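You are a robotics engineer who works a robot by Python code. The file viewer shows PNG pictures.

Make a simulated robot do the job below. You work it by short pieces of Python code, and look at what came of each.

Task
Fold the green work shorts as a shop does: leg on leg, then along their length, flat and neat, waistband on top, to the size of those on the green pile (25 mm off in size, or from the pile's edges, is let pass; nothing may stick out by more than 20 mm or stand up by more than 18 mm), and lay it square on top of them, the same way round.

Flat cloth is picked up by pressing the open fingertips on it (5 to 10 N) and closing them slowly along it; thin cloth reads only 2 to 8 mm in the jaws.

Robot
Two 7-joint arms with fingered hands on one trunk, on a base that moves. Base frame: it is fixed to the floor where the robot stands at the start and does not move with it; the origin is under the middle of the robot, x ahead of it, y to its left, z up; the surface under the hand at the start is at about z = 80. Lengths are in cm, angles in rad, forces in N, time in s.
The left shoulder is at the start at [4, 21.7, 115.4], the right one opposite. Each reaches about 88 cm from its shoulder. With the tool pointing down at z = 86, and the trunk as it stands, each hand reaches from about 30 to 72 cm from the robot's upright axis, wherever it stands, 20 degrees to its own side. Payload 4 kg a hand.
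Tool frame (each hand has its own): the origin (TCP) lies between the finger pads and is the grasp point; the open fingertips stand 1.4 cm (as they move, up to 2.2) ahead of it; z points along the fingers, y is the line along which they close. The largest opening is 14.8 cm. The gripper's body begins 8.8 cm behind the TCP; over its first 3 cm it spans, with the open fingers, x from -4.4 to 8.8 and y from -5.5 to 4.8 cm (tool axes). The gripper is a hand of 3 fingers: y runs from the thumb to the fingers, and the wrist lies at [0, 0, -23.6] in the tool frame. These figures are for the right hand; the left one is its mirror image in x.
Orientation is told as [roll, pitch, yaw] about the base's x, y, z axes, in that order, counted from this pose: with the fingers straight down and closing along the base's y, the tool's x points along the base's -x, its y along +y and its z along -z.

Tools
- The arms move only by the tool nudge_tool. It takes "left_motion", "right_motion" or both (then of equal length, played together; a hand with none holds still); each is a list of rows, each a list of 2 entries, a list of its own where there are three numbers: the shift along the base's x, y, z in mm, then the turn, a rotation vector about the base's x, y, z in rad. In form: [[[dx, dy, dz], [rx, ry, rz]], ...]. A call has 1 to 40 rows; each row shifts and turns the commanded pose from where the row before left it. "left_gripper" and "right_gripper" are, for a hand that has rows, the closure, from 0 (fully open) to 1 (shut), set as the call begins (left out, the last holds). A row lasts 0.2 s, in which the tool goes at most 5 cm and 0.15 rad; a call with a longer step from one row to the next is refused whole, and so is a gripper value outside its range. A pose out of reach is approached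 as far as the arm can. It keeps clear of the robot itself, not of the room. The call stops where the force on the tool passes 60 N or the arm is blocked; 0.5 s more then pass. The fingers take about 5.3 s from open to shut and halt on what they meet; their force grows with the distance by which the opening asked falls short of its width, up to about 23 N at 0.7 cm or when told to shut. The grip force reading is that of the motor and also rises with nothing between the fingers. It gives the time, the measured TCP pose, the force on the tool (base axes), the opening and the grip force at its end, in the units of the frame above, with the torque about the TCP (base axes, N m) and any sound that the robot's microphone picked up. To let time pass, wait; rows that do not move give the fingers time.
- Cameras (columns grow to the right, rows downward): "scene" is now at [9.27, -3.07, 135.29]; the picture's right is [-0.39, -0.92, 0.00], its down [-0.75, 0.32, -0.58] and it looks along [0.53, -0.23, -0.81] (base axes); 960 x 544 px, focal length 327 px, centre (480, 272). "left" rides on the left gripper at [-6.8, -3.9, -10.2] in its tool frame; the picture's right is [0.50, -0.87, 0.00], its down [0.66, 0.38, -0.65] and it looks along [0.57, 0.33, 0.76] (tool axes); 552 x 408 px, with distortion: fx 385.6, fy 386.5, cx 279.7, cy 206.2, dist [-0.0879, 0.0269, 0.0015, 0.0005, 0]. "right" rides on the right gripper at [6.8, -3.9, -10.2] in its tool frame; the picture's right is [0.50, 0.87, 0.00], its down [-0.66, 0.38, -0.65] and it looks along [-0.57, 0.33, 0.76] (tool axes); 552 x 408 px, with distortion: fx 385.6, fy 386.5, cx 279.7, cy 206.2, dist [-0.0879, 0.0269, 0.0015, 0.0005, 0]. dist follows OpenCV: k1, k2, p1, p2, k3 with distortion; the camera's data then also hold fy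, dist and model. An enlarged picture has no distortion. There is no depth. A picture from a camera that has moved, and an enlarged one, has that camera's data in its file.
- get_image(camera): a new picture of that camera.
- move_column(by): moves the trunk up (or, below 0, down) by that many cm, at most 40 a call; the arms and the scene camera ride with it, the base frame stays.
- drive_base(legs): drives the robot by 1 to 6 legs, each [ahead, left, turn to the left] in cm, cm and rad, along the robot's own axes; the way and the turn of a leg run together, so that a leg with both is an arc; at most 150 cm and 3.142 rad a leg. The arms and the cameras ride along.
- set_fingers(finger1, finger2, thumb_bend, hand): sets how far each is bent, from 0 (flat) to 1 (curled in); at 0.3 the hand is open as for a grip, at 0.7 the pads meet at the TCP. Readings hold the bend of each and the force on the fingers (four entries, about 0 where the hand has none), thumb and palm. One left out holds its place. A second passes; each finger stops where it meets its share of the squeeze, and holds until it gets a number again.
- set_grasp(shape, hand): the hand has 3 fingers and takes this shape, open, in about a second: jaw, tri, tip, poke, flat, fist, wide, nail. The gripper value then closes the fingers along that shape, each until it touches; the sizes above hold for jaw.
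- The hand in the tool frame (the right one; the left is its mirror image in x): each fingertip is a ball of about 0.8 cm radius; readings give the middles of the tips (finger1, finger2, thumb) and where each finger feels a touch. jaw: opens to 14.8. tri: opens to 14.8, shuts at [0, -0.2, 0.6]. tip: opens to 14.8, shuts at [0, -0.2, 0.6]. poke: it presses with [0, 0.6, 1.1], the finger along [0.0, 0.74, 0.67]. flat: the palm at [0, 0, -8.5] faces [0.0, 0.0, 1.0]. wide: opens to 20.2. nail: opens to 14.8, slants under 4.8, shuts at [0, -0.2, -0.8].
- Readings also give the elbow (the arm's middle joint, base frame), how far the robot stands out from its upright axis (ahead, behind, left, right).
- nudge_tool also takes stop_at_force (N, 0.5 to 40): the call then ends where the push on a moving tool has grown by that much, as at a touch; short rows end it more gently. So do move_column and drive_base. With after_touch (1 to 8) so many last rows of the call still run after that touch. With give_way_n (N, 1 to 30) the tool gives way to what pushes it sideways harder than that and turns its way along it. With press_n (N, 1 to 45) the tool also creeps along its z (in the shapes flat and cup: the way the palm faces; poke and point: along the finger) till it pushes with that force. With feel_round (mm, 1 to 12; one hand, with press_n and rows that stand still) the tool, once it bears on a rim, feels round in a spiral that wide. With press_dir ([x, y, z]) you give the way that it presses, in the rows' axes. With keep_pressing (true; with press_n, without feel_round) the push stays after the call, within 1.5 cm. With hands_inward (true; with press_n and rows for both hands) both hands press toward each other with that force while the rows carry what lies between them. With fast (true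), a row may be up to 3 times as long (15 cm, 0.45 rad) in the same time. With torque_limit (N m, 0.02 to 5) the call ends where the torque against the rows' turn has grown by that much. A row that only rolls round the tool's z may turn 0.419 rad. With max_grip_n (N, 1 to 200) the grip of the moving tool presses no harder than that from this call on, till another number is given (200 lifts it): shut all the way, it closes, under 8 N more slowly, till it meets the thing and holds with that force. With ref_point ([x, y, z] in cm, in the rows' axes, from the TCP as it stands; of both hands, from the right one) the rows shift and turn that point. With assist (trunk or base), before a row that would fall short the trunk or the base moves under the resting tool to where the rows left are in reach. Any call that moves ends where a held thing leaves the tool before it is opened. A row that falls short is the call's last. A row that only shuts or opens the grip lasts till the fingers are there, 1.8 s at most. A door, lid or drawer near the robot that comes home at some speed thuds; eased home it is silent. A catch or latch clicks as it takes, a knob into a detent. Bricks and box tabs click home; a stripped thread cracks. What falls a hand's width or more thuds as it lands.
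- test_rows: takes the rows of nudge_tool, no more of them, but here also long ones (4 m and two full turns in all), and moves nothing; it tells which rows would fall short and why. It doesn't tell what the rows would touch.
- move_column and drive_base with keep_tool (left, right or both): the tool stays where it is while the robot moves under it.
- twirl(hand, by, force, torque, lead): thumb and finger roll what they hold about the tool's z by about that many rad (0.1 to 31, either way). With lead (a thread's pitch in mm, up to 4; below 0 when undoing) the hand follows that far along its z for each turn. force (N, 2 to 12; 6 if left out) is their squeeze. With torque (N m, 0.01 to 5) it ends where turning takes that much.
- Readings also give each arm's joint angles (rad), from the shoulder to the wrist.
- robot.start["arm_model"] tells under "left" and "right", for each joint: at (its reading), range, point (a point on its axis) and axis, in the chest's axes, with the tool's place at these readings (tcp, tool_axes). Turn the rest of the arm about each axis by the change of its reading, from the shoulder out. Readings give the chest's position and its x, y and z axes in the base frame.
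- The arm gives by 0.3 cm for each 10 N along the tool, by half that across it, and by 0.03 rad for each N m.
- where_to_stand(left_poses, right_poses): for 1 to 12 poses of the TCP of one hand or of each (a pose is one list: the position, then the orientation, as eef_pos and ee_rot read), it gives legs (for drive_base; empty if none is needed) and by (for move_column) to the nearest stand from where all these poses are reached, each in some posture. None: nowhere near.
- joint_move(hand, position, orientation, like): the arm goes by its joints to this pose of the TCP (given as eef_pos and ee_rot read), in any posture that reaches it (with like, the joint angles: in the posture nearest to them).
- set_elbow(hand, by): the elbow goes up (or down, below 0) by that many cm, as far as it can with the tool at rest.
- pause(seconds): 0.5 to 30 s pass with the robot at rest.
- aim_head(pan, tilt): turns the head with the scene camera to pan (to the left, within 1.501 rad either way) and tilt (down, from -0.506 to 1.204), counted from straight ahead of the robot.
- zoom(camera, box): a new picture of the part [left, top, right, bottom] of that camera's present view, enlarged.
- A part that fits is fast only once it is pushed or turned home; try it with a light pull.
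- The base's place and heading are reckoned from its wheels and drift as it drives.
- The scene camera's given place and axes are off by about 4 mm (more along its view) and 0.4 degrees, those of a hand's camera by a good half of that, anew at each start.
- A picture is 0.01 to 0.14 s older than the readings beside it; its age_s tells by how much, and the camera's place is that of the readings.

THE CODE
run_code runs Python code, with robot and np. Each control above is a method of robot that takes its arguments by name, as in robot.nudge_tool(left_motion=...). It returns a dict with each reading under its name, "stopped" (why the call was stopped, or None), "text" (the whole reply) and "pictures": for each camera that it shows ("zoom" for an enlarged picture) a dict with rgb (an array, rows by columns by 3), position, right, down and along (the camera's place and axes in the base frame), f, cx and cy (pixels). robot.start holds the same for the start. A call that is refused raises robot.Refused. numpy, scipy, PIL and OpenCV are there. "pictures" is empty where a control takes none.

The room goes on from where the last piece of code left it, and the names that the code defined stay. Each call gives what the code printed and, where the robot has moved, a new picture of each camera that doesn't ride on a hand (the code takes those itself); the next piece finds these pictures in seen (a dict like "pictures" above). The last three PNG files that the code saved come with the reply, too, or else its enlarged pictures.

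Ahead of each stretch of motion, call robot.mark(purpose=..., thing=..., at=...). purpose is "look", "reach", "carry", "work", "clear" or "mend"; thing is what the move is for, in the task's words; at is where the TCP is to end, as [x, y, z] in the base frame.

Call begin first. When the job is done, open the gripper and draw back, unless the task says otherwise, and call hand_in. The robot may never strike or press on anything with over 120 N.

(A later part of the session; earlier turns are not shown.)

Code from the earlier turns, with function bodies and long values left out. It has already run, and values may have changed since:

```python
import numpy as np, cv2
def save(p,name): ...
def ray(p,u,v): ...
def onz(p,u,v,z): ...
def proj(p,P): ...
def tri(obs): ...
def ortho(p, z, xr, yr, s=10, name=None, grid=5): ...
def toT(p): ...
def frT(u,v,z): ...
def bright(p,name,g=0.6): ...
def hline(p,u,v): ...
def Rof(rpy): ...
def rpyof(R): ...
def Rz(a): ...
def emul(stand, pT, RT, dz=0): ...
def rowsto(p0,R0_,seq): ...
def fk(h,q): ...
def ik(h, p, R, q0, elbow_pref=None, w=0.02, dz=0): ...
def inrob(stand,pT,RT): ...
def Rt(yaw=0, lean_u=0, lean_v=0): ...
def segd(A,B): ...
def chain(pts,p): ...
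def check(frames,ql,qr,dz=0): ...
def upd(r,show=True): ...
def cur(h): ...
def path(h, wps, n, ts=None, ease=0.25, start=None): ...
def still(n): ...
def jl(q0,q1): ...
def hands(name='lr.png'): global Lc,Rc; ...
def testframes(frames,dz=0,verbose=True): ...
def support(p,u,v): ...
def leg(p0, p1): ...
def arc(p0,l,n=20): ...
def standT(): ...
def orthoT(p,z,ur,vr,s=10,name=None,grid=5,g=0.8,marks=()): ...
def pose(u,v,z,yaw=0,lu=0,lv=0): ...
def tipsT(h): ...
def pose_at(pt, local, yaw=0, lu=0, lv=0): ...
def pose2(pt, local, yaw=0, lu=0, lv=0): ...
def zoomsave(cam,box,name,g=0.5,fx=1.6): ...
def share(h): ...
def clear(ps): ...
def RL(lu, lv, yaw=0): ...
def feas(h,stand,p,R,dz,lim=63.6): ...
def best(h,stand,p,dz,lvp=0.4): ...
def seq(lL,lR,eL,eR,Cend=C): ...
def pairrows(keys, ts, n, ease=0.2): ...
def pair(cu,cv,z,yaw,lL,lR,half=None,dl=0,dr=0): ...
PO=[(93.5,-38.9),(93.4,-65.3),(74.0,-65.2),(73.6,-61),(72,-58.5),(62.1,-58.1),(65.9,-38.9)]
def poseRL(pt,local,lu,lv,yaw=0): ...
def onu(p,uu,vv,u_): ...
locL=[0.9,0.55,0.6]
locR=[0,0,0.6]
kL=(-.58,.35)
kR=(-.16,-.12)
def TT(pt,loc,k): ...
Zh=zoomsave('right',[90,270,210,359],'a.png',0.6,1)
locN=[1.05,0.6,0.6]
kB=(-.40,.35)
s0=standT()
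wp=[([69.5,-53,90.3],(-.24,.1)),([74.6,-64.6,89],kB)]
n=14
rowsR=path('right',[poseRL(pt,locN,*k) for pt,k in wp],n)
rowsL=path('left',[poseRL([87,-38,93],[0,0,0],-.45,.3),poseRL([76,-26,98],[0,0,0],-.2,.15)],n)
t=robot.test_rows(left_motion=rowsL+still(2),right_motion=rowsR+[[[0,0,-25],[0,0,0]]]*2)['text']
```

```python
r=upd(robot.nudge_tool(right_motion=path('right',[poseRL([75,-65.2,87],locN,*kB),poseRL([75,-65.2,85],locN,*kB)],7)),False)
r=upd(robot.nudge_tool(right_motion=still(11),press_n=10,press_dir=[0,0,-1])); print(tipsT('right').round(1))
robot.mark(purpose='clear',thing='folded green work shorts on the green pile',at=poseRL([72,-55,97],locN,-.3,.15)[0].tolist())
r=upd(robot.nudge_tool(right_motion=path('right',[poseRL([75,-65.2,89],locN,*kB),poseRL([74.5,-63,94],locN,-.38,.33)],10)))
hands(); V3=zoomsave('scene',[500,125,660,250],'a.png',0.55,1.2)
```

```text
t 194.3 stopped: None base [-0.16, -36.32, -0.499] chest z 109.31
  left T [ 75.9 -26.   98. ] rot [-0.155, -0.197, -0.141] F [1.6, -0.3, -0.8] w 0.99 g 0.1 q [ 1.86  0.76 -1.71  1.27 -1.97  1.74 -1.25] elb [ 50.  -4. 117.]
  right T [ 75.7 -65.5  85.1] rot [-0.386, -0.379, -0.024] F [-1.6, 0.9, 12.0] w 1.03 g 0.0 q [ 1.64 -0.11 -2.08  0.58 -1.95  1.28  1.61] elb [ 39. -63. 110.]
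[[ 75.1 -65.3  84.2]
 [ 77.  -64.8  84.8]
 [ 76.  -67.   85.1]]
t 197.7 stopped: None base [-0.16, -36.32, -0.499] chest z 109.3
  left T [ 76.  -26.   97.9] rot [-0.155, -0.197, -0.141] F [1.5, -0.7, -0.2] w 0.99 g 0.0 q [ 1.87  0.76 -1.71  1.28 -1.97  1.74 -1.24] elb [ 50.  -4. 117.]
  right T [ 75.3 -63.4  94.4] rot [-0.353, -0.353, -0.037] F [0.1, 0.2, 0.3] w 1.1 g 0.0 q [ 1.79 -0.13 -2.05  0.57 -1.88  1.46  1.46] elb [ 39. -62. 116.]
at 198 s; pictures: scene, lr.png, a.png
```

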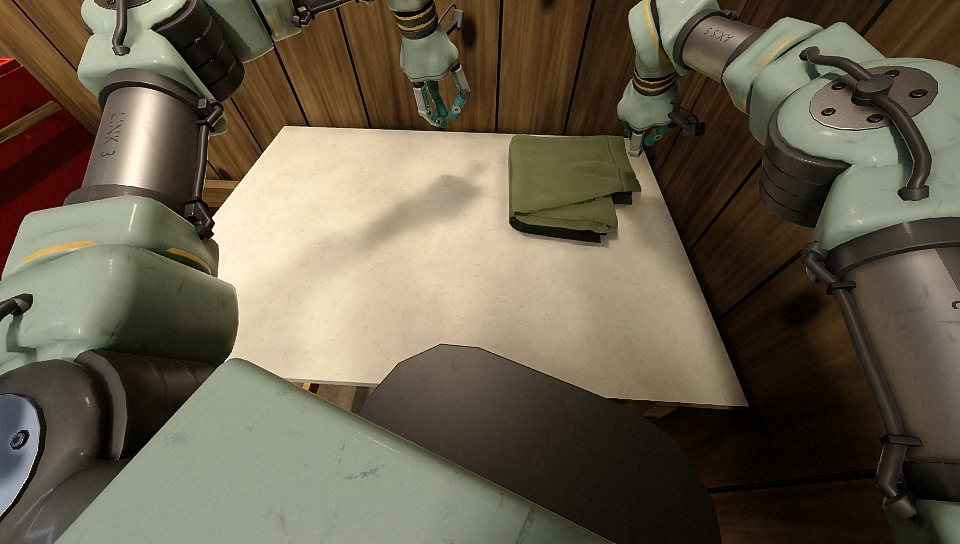

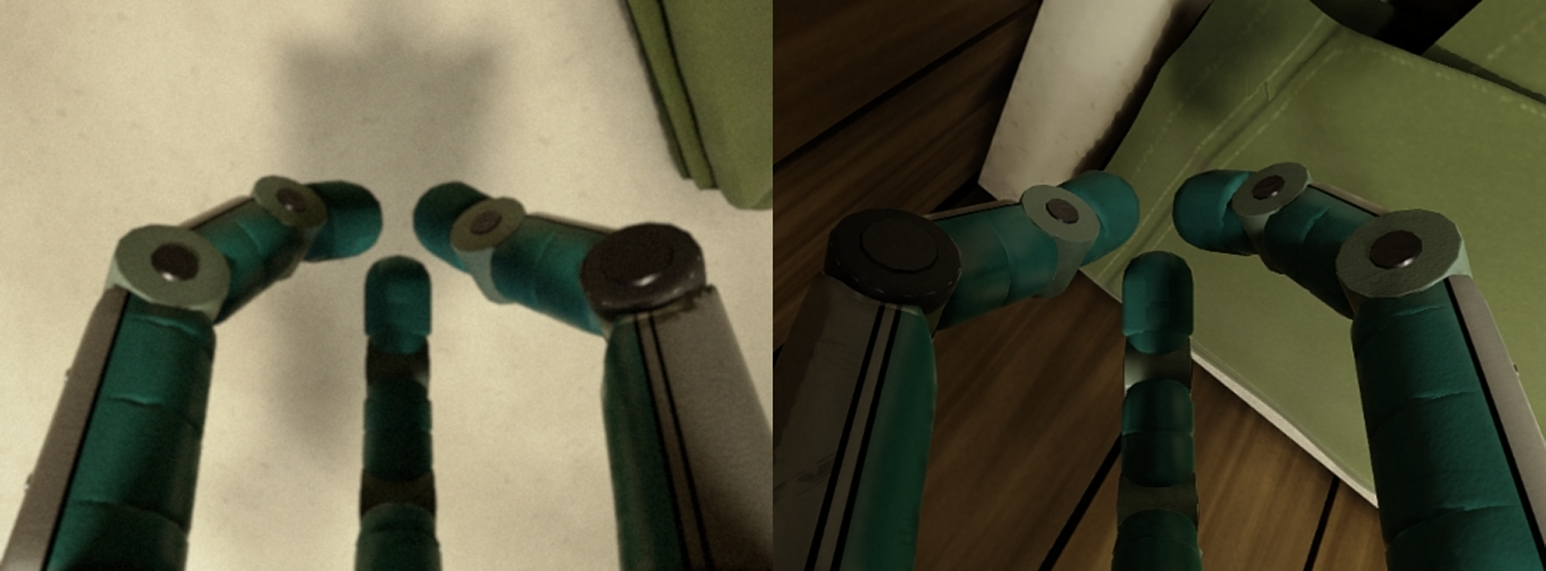

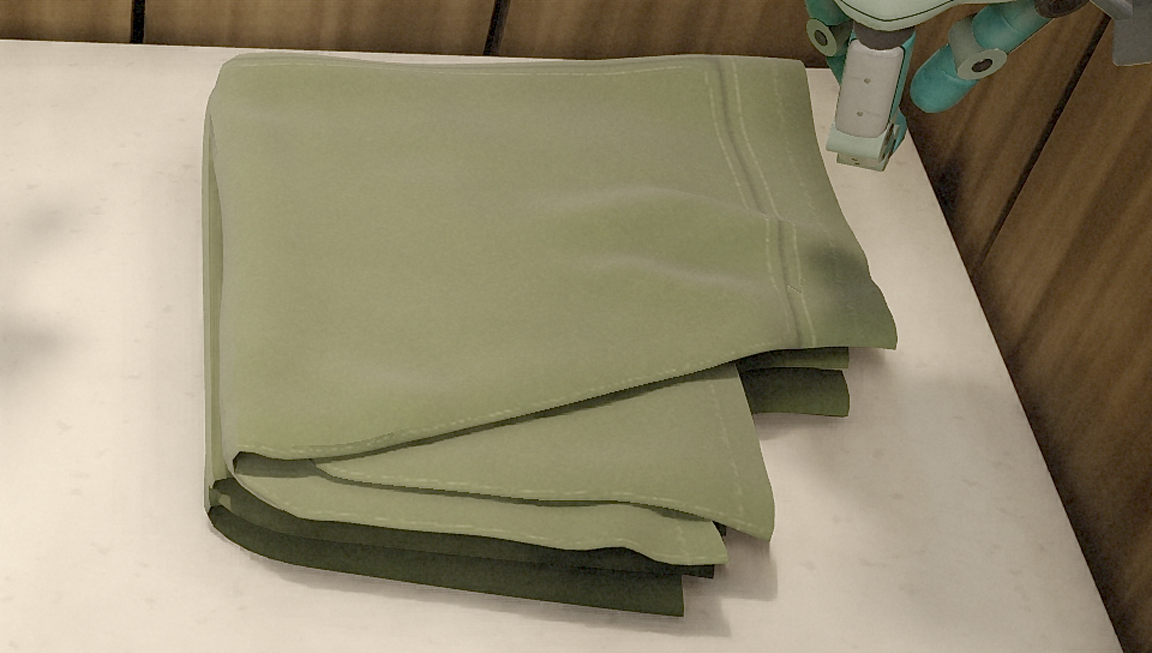

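```python
s0=standT(); G=(2,s0[1]+18,s0[2])
robot.mark(purpose='clear',thing='folded green work shorts on the green pile',at=pose(50,-30,102)[0].tolist())
r=upd(robot.drive_base(legs=[leg(s0,G)]),False)
n=22
rowsL=path('left',[pose(55,2,102)],n); rowsR=path('right',[pose(52,-27,102)],n)
t=robot.test_rows(left_motion=rowsL,right_motion=rowsR)['text']; print(t)
if 'every row' in t: r=upd(robot.nudge_tool(left_motion=rowsL,right_motion=rowsR,left_gripper=0,right_gripper=0))
S9=robot.get_image(camera='scene')['pictures']['scene']
c_=proj(S9,frT(78,-53,84)); print(c_)
V4=zoomsave('scene',[int(c_[0]-90),int(c_[1]-55),int(c_[0]+90),int(c_[1]+70)],'a.png',0.55,1.2)
orthoT(V3,84.2,(52,100),(-78,-30),20,'o.png',marks=[PO],g=0.6);
```

```text
every row is in reach
left fingertips at the last pose, as now bent (base frame): [[55.8, -6.8, 101.4], [53.5, -6.4, 101.4], [54.3, -8.5, 101.4]]
right fingertips at the last pose, as now bent (base frame): [[45.6, -34.5, 101.4], [48.0, -34.9, 101.4], [46.4, -36.7, 101.4]]
t 205.7 stopped: None base [-1.11, -18.18, -0.499] chest z 109.3
  left T [ 55.   2. 102.] rot [0.002, -0.004, -0.169] F [0.3, -0.7, 0.1] w 14.74 g 0.1 q [ 2.17  1.06 -1.85  1.82 -1.99  2.17 -1.25] elb [ 39.  25. 120.]
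  right T [ 52.  -26.9 102. ] rot [0.0, 0.0, -0.166] F [-0.3, -0.1, 0.1] w 14.74 g 0.0 q [ 2.06 -0.04 -1.82  1.21 -1.6   1.83  1.83] elb [ 31. -46. 126.]
[653.12517704 169.80122644]
at 206 s; pictures: scene, a.png, o.png
```

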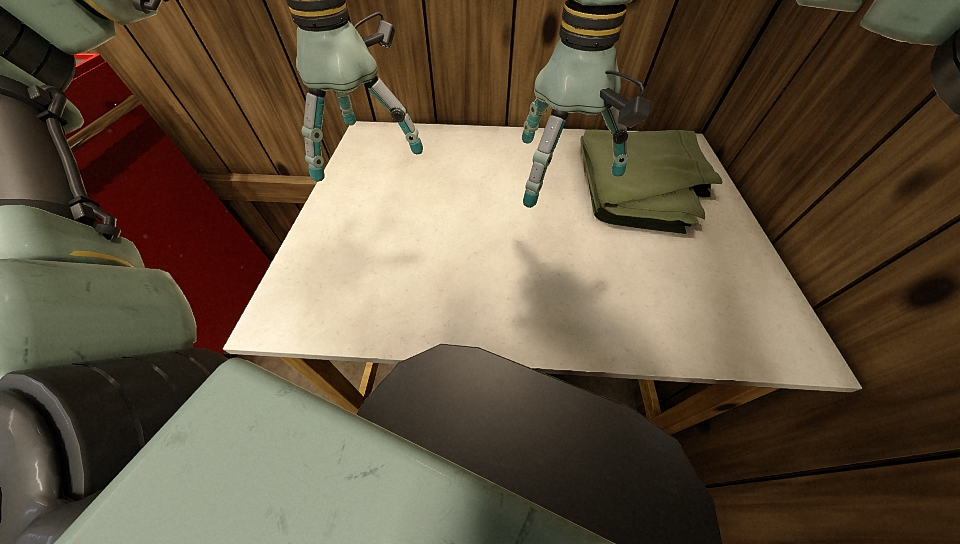

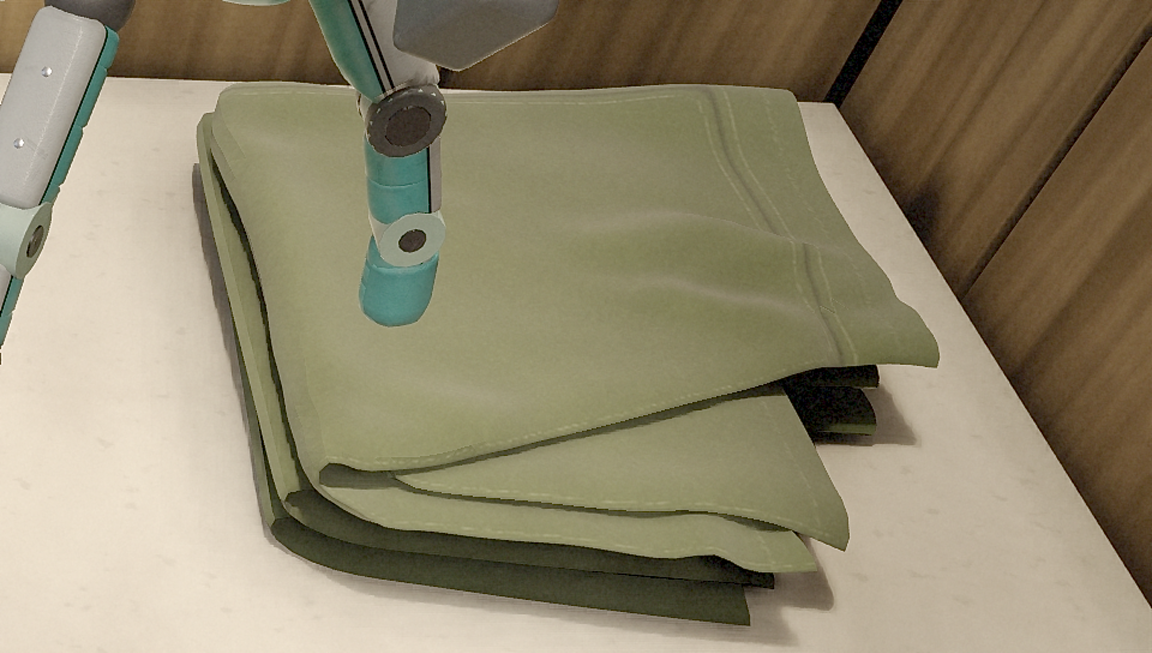

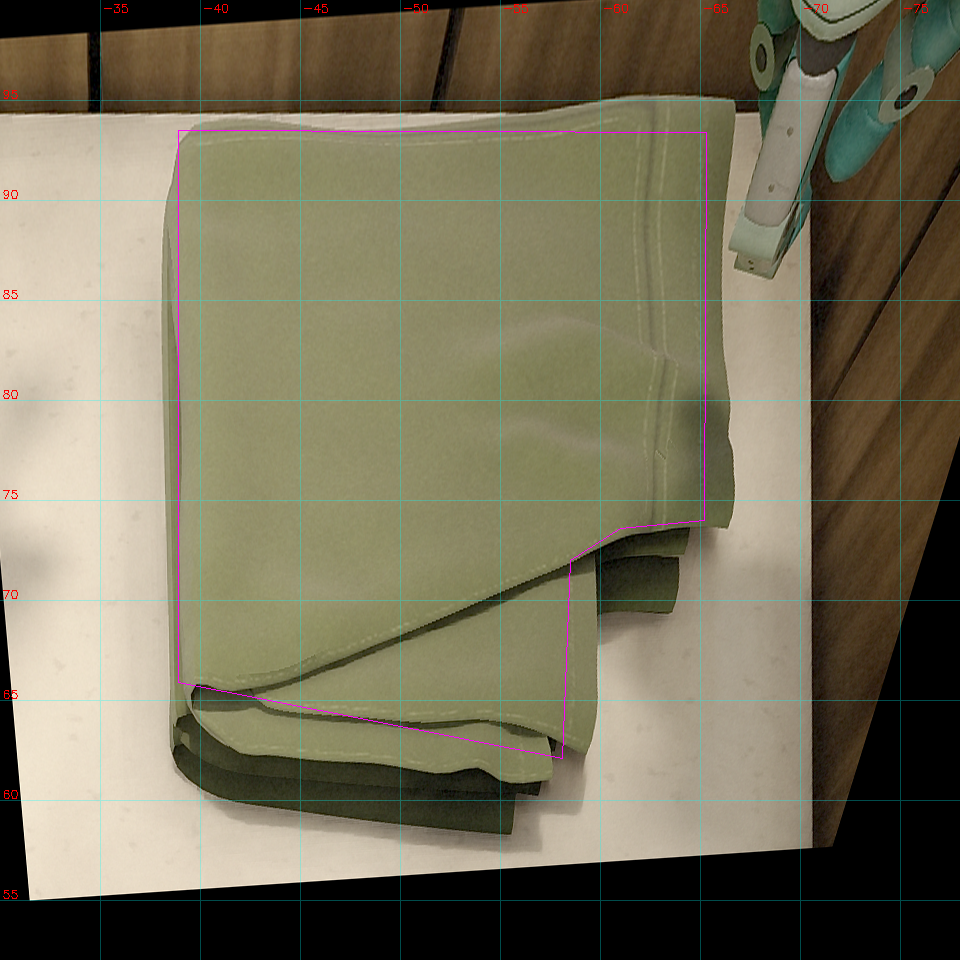

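```python
f=1.2
for k,(a_,b_) in {'band near':((896,348),(938,366)),'band far':((803,62),(793,93)),'hem upper':((770,541),(846,550)),'hem lower':((726,562),(817,569)),'fold near':((240,453),(326,465)),'fold far':((232,60),(228,90)),'pile wN':((848,366),(878,386)),'pile NL':((213,481),(287,495)),'seam bump':((777,217),(803,241)),'pile hem3':((684,615),(749,625))}.items():
    X,e=tri([(V3,a_[0]/f,a_[1]/f),(V4,b_[0]/f,b_[1]/f)]); print(k,toT(X).round(1),e)
```

```text
band near [ 72.9 -66.   84.7] [0.05, 0.05]
band far [ 91.6 -65.5  86. ] [0.08, 0.08]
hem upper [ 62.9 -59.7  83.5] [0.04, 0.04]
hem lower [ 60.8 -57.4  84.4] [0.04, 0.04]
fold near [ 64.6 -39.8  85.1] [0.05, 0.05]
fold far [ 91.3 -39.3  85.3] [0.06, 0.06]
pile wN [ 74.  -65.1  82.8] [0.08, 0.08]
pile NL [ 65.1 -38.9  83.1] [0.08, 0.08]
seam bump [ 79.6 -62.2  85.9] [0.07, 0.07]
pile hem3 [ 61.9 -57.2  80.3] [0.07, 0.07]
at 206 s; pictures: none, as the robot has not moved
```

```python
zs=np.arange(82,88,0.1); cost=[]
for z in zs:
    A1=orthoT(V3,z,(58,97),(-70,-37),14,None,0).astype(np.float32).mean(2); A2=orthoT(V4,z,(58,97),(-70,-37),14,None,0).astype(np.float32).mean(2)
    hp=lambda a:cv2.GaussianBlur(a,(0,0),1)-cv2.GaussianBlur(a,(0,0),4)
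    a1,a2=hp(A1),hp(A2); g=lambda a:cv2.GaussianBlur(a,(0,0),9)
    cost.append(g(a1*a2)/np.sqrt(g(a1*a1)*g(a2*a2)+1e-4))
cost=np.array(cost); Hh=zs[cost.argmax(0)]; cf=cost.max(0)
vs=[-40,-44,-48,-52,-56,-58,-60,-61,-62,-63,-64,-65,-66]
print('v:',' '.join('%4d'%v for v in vs))
for u_ in range(94,60,-1): print(u_,' '.join(('%4.1f'%Hh[(97-u_)*14,(-37-v_)*14] if cf[(97-u_)*14,(-37-v_)*14]>0.7 else '  . ') for v_ in vs))
```

```text
v:  -40  -44  -48  -52  -56  -58  -60  -61  -62  -63  -64  -65  -66
94   .    .    .    .    .    .    .    .    .    .  84.4 84.3   . 
93   .    .    .    .    .    .    .    .    .    .    .    .    . 
92   .    .    .    .    .    .    .    .    .    .    .    .    . 
91   .    .    .    .    .    .    .    .    .    .    .    .    . 
90 85.1   .    .    .    .    .    .  85.5 85.5 85.5 85.5 85.4 85.4
89   .    .    .    .    .    .    .  85.3 85.3 85.3 85.2 85.2 85.2
88   .    .    .    .    .    .    .  85.0 85.0 84.9 85.1 85.0 85.0
87   .    .    .    .    .    .    .  84.8 84.8 84.8 84.9 84.9 84.9
86   .    .    .    .    .    .    .  84.8 84.8 84.7 84.8 84.7 84.7
85 84.2   .    .    .    .    .    .  84.8 84.7 84.7 84.7 84.7 84.6
84 84.4   .    .    .    .    .    .  84.8 84.7 84.7 84.7 84.7 84.6
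83 84.5   .    .    .    .  84.9 84.8 84.8 84.7 84.7 84.7 84.6 84.6
82 84.5   .    .    .    .    .    .  84.8 84.8   .    .  84.6 84.6
81 84.5   .    .    .    .    .    .    .    .    .    .  84.6 84.6
80 84.6   .    .    .    .    .    .    .    .    .    .  84.6 84.6
79 84.6   .    .    .    .    .    .    .  85.3 85.3   .  84.7 84.6
78 84.6   .    .    .    .  84.6 84.1   .  85.1 85.1   .  84.7 84.7
77 84.6   .    .    .    .  84.9 84.6 85.0 85.0 85.0   .  84.8 84.8
76 84.6   .    .    .    .    .    .    .  84.8 84.8   .    .  85.1
75 84.7   .    .    .    .    .    .    .  84.8 84.8   .  85.2 85.2
74 84.8   .    .    .    .    .    .    .    .    .    .  85.2 85.2
73 84.7   .    .    .    .    .    .    .    .    .    .    .  85.1
72 84.7   .    .    .    .  85.7   .    .    .    .    .    .    . 
71 84.6   .    .    .  85.6 86.2 84.0 84.0   .    .    .  84.2   . 
70 84.6   .    .    .  86.5 86.5 84.0 84.0   .    .    .    .    . 
69 84.6   .    .  85.8 86.8 86.9   .    .    .    .    .    .    . 
68 84.5   .  85.4 86.4 86.4   .    .    .    .    .    .    .    . 
67 84.5   .  86.2 86.5 86.1   .  84.0 83.9   .    .    .    .    . 
66   .    .  86.5 86.5 83.5 84.1 84.0 84.0   .    .    .    .    . 
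65   .  83.4 86.5 86.7 83.7 84.1 84.0 84.0   .    .    .    .    . 
64 83.8 82.7 86.6 82.9 83.7   .  83.9 84.0   .    .    .    .    . 
63   .  82.8 82.6 83.0 83.8   .  83.8 83.8   .    .    .    .    . 
62   .  87.8 83.1 83.0 83.3   .    .    .    .    .    .    .    . 
61   .    .    .    .    .    .    .    .    .    .    .    .    .
at 206 s; pictures: none, as the robot has not moved
```

Request:
hand_in()

```text
Handed in.
```

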